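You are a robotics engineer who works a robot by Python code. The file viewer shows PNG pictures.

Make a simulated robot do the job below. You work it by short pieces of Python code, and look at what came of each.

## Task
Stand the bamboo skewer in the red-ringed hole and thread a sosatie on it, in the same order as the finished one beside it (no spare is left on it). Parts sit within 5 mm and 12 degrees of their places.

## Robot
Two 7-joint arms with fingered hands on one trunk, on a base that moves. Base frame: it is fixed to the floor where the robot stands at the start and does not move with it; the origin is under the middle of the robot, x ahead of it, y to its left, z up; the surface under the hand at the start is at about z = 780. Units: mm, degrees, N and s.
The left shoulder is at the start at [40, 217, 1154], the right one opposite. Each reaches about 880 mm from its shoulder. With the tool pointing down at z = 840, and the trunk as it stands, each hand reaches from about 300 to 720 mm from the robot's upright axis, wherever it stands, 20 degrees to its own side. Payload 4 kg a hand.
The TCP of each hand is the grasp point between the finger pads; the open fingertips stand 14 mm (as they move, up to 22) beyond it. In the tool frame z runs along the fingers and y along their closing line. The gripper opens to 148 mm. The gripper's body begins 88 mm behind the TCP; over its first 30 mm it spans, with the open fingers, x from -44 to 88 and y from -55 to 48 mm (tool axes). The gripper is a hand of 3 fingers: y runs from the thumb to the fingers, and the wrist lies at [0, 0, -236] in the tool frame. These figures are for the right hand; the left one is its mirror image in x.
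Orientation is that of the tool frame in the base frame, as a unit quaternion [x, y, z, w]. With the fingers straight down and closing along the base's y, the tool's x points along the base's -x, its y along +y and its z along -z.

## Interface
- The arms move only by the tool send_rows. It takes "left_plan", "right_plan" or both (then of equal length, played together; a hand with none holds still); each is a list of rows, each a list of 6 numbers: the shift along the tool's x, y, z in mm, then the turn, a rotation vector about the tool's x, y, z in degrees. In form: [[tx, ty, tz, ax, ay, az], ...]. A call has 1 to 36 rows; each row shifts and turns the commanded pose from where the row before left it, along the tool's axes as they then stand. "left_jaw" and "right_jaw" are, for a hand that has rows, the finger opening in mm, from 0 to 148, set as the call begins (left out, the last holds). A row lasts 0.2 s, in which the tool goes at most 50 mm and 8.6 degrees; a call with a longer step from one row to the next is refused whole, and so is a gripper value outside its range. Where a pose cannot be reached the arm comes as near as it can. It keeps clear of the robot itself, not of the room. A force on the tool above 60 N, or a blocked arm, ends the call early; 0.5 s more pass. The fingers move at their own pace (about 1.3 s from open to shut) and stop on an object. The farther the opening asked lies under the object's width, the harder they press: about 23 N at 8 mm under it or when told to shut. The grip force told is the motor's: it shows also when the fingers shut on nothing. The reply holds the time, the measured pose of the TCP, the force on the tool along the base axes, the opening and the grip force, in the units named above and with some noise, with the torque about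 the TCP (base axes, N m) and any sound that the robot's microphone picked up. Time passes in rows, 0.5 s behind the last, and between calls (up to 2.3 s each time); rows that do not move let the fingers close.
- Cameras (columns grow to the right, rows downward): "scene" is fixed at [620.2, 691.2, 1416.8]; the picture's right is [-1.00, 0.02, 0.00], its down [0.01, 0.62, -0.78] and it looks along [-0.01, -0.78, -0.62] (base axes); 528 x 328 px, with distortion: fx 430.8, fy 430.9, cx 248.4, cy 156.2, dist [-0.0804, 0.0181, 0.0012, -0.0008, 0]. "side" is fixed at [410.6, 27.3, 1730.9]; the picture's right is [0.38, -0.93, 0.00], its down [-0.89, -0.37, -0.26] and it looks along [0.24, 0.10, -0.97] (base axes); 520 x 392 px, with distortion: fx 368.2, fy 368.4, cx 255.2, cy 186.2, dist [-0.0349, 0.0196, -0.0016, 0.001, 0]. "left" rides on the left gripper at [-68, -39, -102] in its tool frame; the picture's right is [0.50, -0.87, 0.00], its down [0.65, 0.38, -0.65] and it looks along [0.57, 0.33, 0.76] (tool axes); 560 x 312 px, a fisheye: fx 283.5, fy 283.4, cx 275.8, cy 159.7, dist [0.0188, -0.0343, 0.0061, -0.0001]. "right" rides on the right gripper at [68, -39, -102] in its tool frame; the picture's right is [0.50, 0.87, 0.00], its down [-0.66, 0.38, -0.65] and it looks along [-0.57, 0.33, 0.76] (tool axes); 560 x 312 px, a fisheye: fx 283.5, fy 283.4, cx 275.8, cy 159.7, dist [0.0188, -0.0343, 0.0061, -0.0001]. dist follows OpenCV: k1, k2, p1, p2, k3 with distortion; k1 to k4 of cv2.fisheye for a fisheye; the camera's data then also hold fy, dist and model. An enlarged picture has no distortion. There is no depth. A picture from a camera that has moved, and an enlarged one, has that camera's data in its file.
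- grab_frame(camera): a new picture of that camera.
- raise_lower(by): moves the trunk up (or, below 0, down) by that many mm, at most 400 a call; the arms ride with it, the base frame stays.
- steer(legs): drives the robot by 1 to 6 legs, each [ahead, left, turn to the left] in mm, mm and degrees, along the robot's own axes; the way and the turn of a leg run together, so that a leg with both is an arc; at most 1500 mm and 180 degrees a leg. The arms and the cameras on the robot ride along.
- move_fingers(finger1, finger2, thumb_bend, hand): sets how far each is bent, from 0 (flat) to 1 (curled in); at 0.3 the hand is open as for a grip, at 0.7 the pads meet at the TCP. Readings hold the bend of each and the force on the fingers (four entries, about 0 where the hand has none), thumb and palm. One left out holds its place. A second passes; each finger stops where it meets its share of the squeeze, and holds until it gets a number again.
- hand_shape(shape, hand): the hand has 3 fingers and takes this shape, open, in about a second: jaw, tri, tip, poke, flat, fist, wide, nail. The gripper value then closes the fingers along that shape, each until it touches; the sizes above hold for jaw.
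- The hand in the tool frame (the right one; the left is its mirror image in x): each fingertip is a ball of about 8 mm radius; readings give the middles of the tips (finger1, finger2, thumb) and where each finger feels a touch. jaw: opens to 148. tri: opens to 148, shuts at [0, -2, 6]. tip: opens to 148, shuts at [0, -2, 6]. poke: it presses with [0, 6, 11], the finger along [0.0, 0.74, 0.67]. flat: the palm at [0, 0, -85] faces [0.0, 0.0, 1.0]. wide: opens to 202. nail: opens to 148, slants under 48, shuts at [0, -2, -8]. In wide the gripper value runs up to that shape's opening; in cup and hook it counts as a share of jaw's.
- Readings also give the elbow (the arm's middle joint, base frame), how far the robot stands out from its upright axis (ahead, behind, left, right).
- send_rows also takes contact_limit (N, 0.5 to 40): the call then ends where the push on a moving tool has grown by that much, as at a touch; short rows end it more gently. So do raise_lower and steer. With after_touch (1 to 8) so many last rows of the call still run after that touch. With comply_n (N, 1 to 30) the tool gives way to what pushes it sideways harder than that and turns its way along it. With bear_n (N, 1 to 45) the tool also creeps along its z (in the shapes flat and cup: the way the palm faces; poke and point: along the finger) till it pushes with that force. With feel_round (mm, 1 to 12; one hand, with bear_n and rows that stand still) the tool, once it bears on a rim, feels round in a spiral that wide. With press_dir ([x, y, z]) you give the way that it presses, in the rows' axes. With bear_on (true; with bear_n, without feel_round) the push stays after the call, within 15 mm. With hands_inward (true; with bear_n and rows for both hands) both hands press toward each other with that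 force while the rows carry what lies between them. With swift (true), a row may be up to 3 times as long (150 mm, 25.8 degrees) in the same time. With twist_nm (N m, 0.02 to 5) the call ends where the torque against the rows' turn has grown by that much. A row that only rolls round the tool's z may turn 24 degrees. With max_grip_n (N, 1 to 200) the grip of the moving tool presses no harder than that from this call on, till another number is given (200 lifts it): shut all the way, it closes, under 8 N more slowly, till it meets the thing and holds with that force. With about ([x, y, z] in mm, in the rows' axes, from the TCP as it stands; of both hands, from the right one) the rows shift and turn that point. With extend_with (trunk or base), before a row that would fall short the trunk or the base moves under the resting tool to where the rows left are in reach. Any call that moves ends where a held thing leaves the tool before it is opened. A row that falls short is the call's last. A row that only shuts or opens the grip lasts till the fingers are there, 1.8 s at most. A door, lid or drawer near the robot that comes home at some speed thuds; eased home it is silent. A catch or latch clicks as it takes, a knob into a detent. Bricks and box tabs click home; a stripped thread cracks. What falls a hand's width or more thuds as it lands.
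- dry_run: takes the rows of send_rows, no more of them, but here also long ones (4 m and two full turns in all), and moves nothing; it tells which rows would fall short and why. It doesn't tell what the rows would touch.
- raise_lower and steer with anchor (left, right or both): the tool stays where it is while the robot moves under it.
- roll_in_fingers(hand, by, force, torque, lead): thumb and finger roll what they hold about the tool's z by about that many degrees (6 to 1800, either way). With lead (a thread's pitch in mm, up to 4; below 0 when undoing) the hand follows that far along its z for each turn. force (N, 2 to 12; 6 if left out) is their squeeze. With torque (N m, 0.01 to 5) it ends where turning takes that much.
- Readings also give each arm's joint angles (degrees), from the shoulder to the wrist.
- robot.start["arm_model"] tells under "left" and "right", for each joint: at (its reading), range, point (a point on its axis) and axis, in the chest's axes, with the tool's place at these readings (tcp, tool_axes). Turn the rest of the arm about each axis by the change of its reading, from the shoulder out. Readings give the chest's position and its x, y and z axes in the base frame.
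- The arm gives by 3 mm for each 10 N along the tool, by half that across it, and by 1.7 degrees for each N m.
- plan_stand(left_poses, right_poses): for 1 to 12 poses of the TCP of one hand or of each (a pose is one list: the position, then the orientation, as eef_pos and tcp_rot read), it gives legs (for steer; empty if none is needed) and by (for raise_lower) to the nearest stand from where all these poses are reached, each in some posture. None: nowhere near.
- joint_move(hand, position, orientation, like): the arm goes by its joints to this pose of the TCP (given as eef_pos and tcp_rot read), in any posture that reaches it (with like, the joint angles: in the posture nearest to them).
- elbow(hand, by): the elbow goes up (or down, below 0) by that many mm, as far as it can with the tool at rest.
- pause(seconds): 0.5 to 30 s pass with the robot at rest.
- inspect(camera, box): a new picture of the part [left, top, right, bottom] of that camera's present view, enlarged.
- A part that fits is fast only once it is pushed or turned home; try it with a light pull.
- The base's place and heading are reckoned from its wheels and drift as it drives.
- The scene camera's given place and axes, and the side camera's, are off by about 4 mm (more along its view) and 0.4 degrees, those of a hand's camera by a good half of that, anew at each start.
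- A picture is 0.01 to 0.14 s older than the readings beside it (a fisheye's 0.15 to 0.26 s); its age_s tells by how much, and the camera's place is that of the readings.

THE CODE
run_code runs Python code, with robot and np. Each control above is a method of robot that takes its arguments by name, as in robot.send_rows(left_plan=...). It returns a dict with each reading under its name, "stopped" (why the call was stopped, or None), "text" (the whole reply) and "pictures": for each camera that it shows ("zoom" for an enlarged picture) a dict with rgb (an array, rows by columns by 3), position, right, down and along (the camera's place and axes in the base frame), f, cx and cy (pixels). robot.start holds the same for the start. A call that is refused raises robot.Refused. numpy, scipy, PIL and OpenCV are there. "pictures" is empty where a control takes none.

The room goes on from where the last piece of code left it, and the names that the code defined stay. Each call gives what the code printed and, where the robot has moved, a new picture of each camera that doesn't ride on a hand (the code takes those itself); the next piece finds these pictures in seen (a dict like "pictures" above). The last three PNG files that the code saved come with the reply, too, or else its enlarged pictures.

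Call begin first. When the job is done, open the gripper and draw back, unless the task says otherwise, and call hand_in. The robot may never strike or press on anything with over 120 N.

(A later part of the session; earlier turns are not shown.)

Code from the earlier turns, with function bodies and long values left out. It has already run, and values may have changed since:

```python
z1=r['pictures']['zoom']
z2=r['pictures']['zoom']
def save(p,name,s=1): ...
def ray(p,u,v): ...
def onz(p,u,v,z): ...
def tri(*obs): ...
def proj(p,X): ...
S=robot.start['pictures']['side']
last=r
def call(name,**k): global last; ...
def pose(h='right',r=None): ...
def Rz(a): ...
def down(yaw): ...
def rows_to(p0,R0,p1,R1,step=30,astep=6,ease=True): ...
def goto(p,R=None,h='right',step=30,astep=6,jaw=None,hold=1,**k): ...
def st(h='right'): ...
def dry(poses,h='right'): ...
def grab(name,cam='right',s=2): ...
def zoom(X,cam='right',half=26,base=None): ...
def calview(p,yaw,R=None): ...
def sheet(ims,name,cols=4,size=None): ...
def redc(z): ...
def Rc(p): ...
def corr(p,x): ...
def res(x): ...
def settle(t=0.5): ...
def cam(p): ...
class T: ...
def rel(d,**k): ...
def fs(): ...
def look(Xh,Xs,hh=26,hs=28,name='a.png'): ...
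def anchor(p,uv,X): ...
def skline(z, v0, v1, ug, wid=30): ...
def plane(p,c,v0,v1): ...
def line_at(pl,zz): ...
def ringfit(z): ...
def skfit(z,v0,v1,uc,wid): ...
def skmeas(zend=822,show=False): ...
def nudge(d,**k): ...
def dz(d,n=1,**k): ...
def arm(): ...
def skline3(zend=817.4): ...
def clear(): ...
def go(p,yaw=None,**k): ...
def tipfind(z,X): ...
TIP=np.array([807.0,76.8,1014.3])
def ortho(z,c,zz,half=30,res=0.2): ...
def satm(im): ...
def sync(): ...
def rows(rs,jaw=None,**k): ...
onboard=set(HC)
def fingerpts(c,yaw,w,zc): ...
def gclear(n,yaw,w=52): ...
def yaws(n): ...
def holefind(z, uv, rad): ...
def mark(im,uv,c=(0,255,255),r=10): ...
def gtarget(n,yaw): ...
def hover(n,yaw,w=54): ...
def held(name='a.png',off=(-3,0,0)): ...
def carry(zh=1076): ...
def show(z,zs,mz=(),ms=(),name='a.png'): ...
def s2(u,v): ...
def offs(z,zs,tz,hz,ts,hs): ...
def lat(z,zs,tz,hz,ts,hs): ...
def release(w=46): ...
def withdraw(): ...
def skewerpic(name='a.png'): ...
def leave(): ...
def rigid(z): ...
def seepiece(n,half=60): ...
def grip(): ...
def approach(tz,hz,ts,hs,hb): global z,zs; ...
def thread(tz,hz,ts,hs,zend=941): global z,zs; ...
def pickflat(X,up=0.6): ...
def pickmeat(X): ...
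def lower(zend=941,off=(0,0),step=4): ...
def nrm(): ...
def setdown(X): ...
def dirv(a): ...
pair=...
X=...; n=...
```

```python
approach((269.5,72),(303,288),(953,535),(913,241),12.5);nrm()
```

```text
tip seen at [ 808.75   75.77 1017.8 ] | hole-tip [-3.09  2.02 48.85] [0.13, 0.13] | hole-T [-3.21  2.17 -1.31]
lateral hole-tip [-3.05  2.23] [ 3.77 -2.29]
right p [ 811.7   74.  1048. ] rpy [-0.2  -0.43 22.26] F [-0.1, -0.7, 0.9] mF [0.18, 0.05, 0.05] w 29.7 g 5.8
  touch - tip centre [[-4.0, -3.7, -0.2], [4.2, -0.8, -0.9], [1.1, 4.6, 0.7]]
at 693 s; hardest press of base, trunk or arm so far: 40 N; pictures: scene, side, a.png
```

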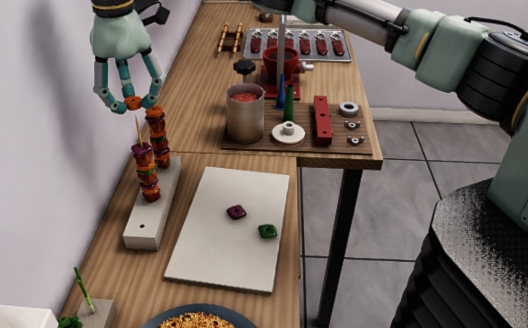

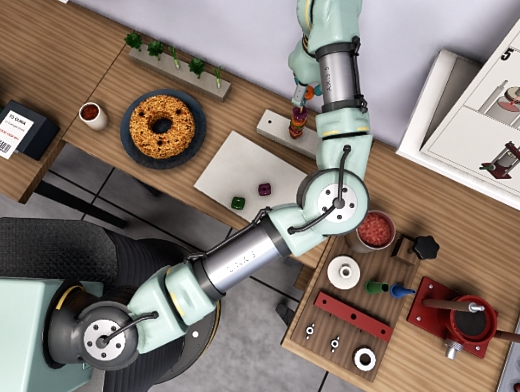

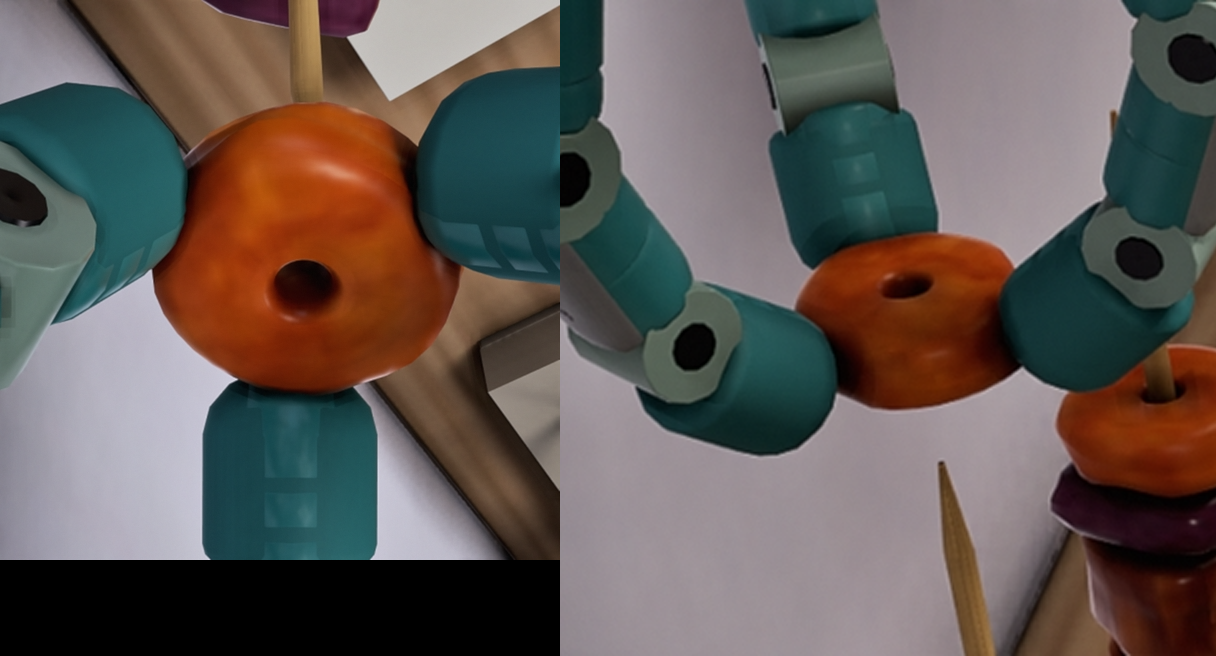

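```python
ok=thread((309,168),(303,288),(941,464),(906,285));nrm()
```

```text
lateral hole-tip [ 0.4  -1.38] [-1.12 -0.  ]
right p [ 808.4   76.4 1035.3] rpy [-0.04 -0.22 22.26] F [-0.5, -0.6, 0.0] mF None w 29.7 g 5.5
right p [ 809.8   74.5 1014.3] rpy [-0.04 -0.22 22.26] F [0.5, -0.3, -0.7] mF [0.3, -0.47, 0.11] w 29.4 g 5.3
  tips [[19.9, 12.0, 5.0], [-19.1, 10.6, 6.4], [-0.1, -20.1, 4.9]] ff [5.8, 4.0, 0.1, 0.1, 4.3, 0.1] {'right_touch': [[14.9, 7.9, 4.7], [-13.1, 10.0, 5.9], [1.3, -14.5, 5.5]]}
  touch - tip centre [[-5.0, -4.1, -0.3], [6.0, -0.6, -0.5], [1.4, 5.6, 0.6]]
at 700 s; hardest press of base, trunk or arm so far: 40 N; pictures: scene, side, a.png
```

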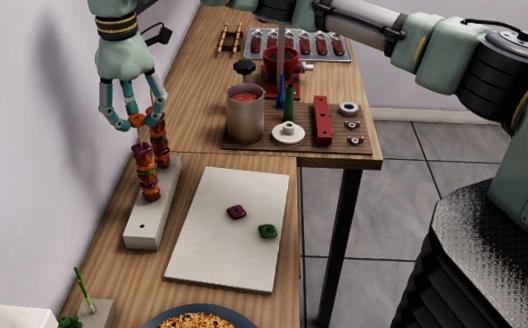

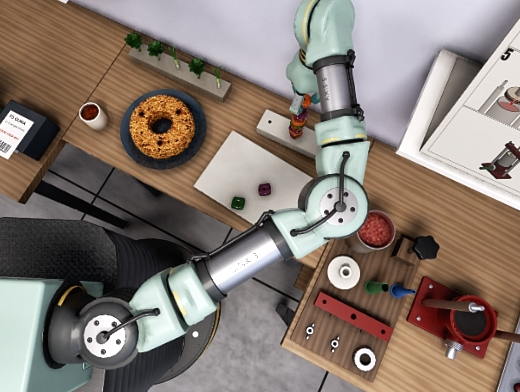

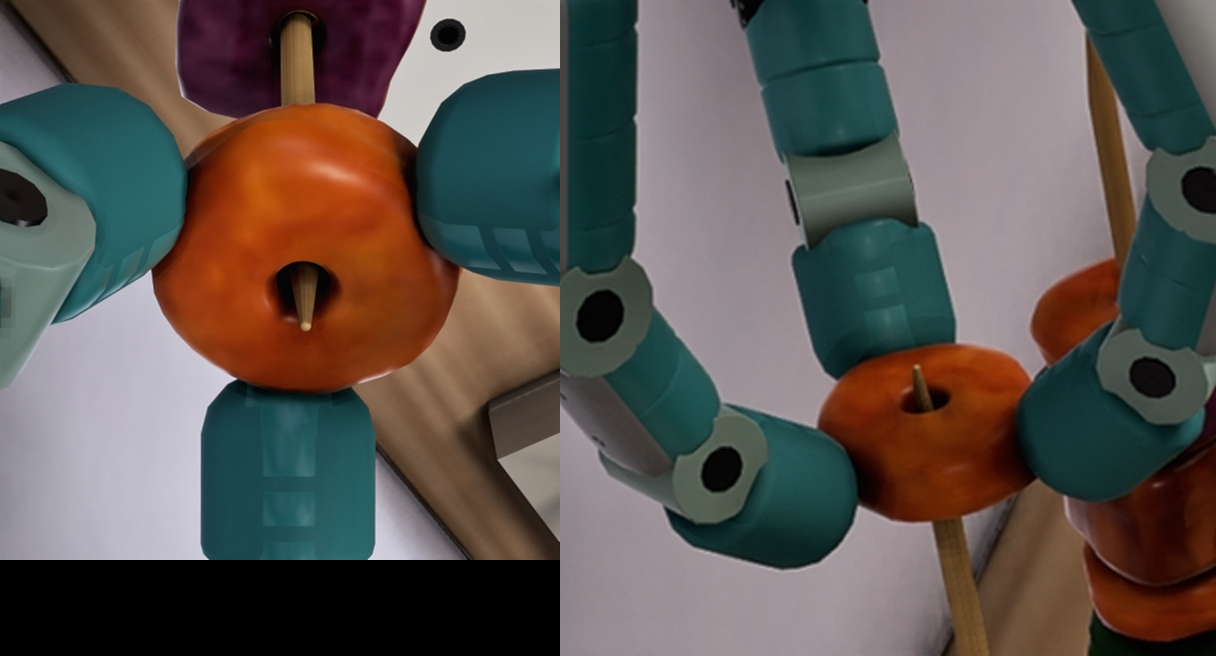

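```python
if lower(976,(-1.5,0.7)):
    release();withdraw();onboard.discard(n)
    leave();go([640,70,1040],0,hold=0)
    go([610,45,950],-32,jaw=148,hold=3,max_grip_n=200);settle(2);st();arm()
    zs=skewerpic('b.png')
    b=robot.grab_frame(camera='right')['pictures']['right'];save(b,'c.png',2)
    print(proj(cam(b),[[808,75,821],[808,75,1018],[799,-22,821],[799,-22,1018]]))
```

```text
right p [809.1  74.6 976.4] rpy [-0.07 -0.34 22.26] F [0.5, 0.0, -1.0] mF [-0.26, 0.05, -0.3] w 29.2 g 5.8
  tips [[20.8, 11.0, 6.1], [-18.2, 11.6, 6.6], [-0.1, -20.1, 4.9]] ff [5.4, 4.2, 0.0, 0.0, 4.2, 0.0] {'right_touch': [[15.2, 8.3, 6.3], [-11.9, 9.8, 6.9], [1.3, -15.2, 4.4]]}
  clear 113.6796889060476
right p [809.1  74.7 976.4] rpy [-0.04 -0.22 22.26] F [1.1, -0.3, -0.5] mF [-0.18, -0.26, -0.07] w 45.8 g 0.1
  tips [[26.6, 15.6, 6.1], [-27.5, 15.1, 6.3], [0.2, -32.0, 5.8]] ff [0.0, 0.0, 0.0, 0.0, 0.1, 0.0] {}
["right joints allow a turn about the tool's z of: [130.0, -230.0]", 'hardest press of base, trunk or arm so far: 40 N', 'stops so far: 1']
right p [ 808.8   75.7 1049.4] rpy [-0.18 -0.32 22.26] F [0.3, -0.7, 0.2] mF None w 45.8 g 0.1
right p [609.3  45.4 951. ] rpy [  0.05   0.25 -32.05] F [0.5, 0.3, -0.9] mF [-0.06, 0.07, -0.14] w 147.1 g 0.0
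  elbow [409.3, -150.0, 1154.0] chest [165.1, 379.4, 1149.1] [0.0026, 0.0005, 1.0] ['hardest press of base, trunk or arm so far: 40 N']
[[306.26 204.54]
 [319.21 364.27]
 [229.93 201.51]
 [211.25 361.86]]
at 716 s; hardest press of base, trunk or arm so far: 40 N; pictures: scene, side, b.png, c.png
```

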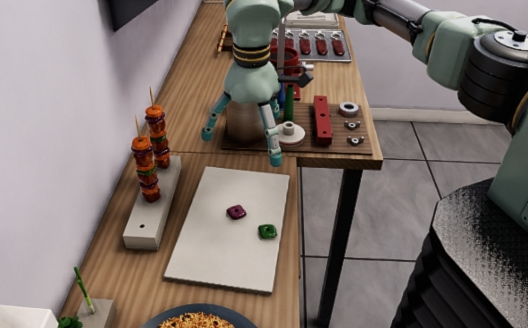

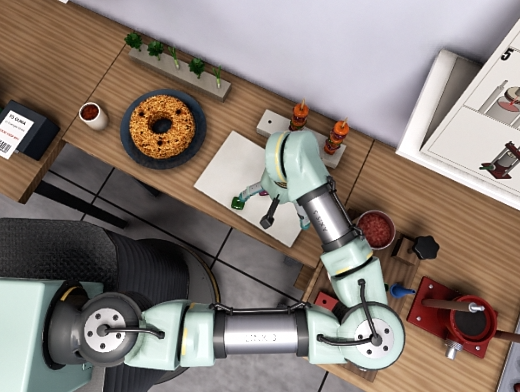

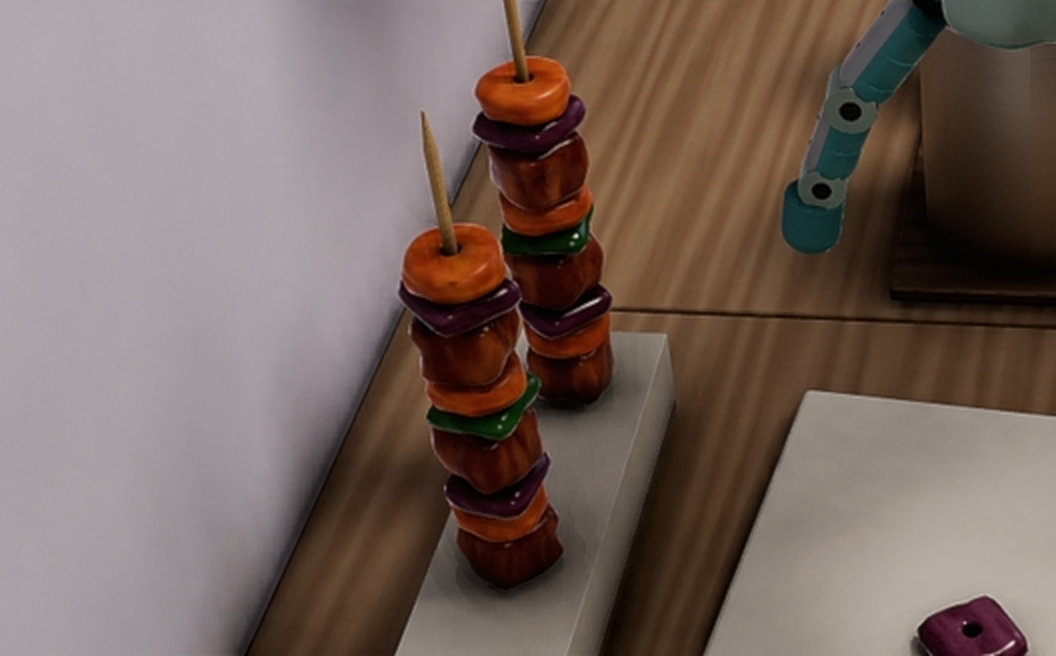

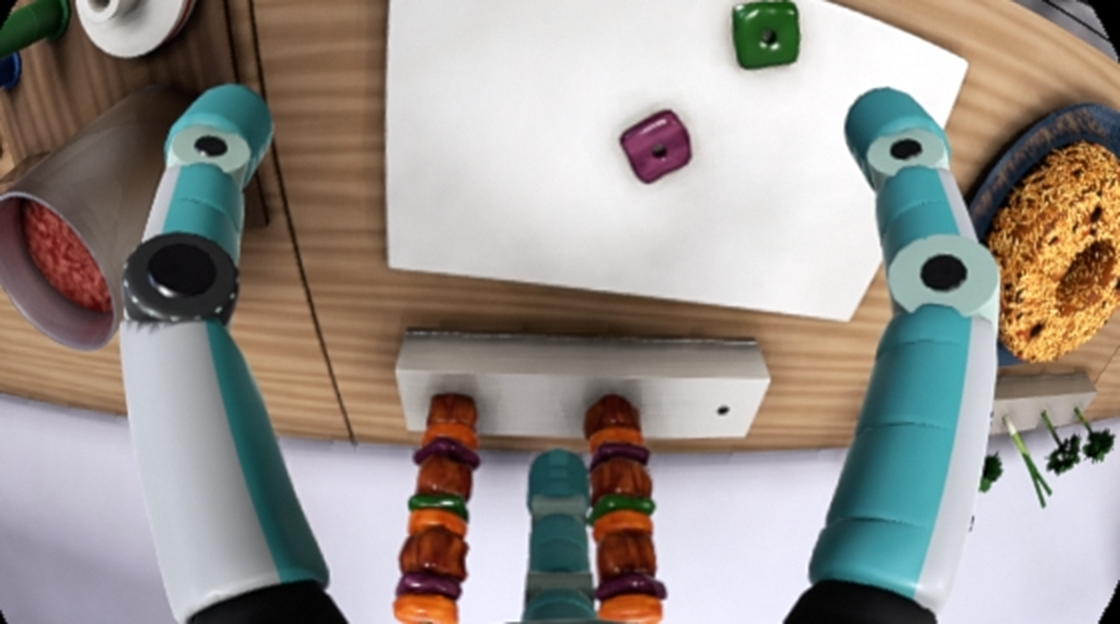

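```python
go([560,120,1090],-15,hold=2);st();arm()
call('send_rows',left_plan=[[0]*6]*4,left_jaw=148)
settle(3);print(last['left_gripper_width'],last['right_gripper_width'])
S3=robot.grab_frame(camera='side')['pictures']['side'];C3=robot.grab_frame(camera='scene')['pictures']['scene']
sheet([S['rgb'],S3['rgb']],'a.png',2,(588,780))
zz_=robot.inspect(camera='side',box=[240,70,370,180])['pictures']['zoom']
zs=robot.inspect(camera='scene',box=[100,70,210,260])['pictures']['zoom']
sheet([z2['rgb'],zz_['rgb'],z1['rgb'],zs['rgb']],'b.png',2,(392,520))
```

```text
right p [ 560.2  119.3 1091.7] rpy [ -0.1   -0.13 -14.93] F [-0.1, 0.0, 0.1] mF [-0.21, -0.15, 0.14] w 147.1 g 0.0
  elbow [478.9, -111.2, 1193.0] chest [164.5, 381.8, 1153.1] [0.0027, 0.0008, 1.0] ['hardest press of base, trunk or arm so far: 40 N']
147.2 147.1
at 725 s; hardest press of base, trunk or arm so far: 40 N; pictures: scene, side, a.png, b.png
```

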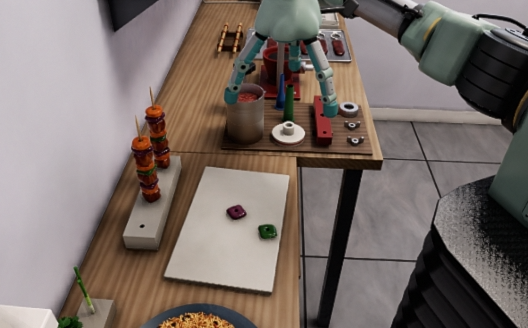

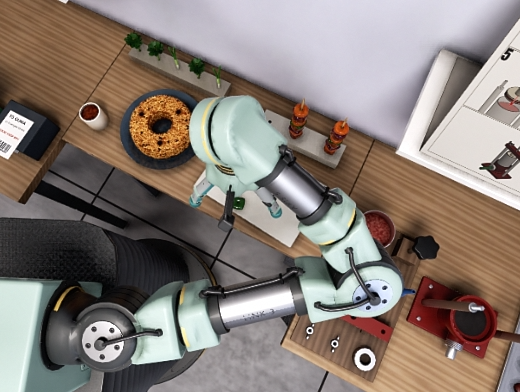

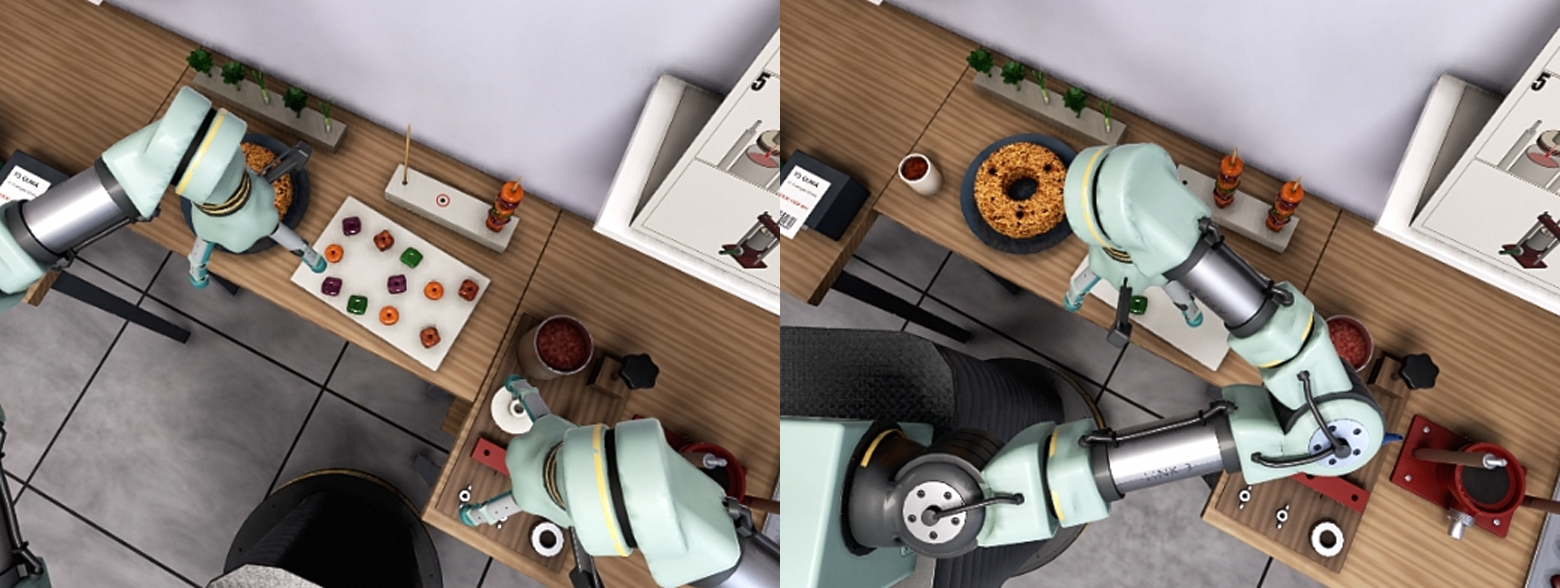

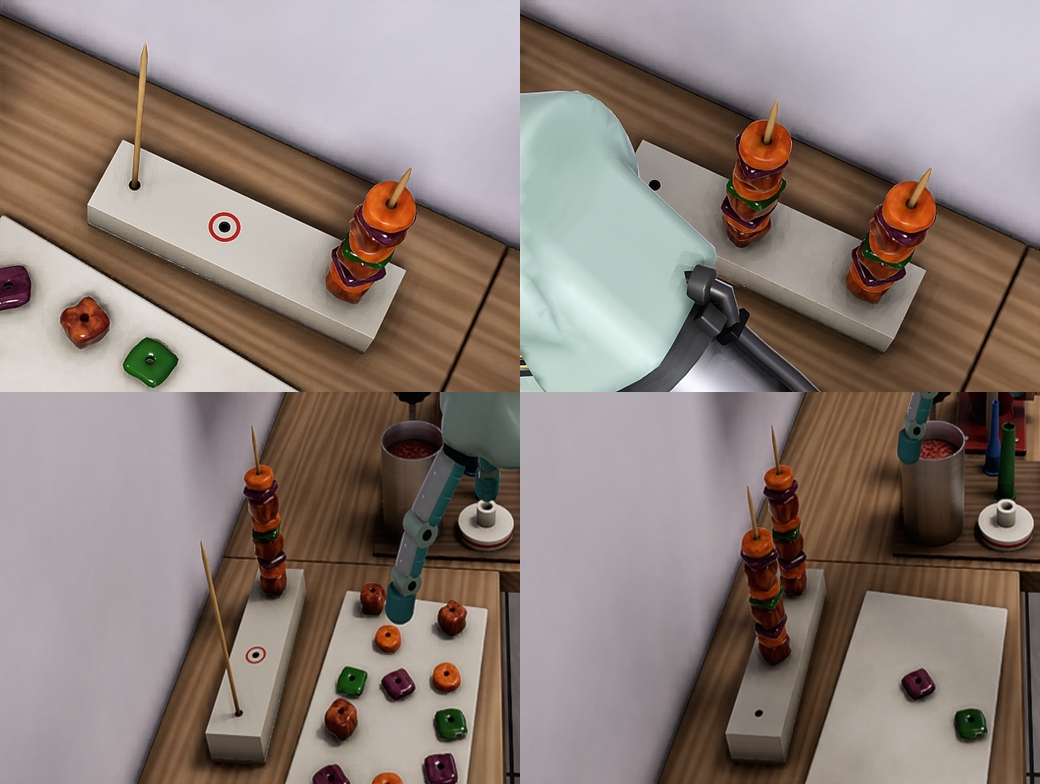

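Request:
hand_in()

```text
Handed in.
```

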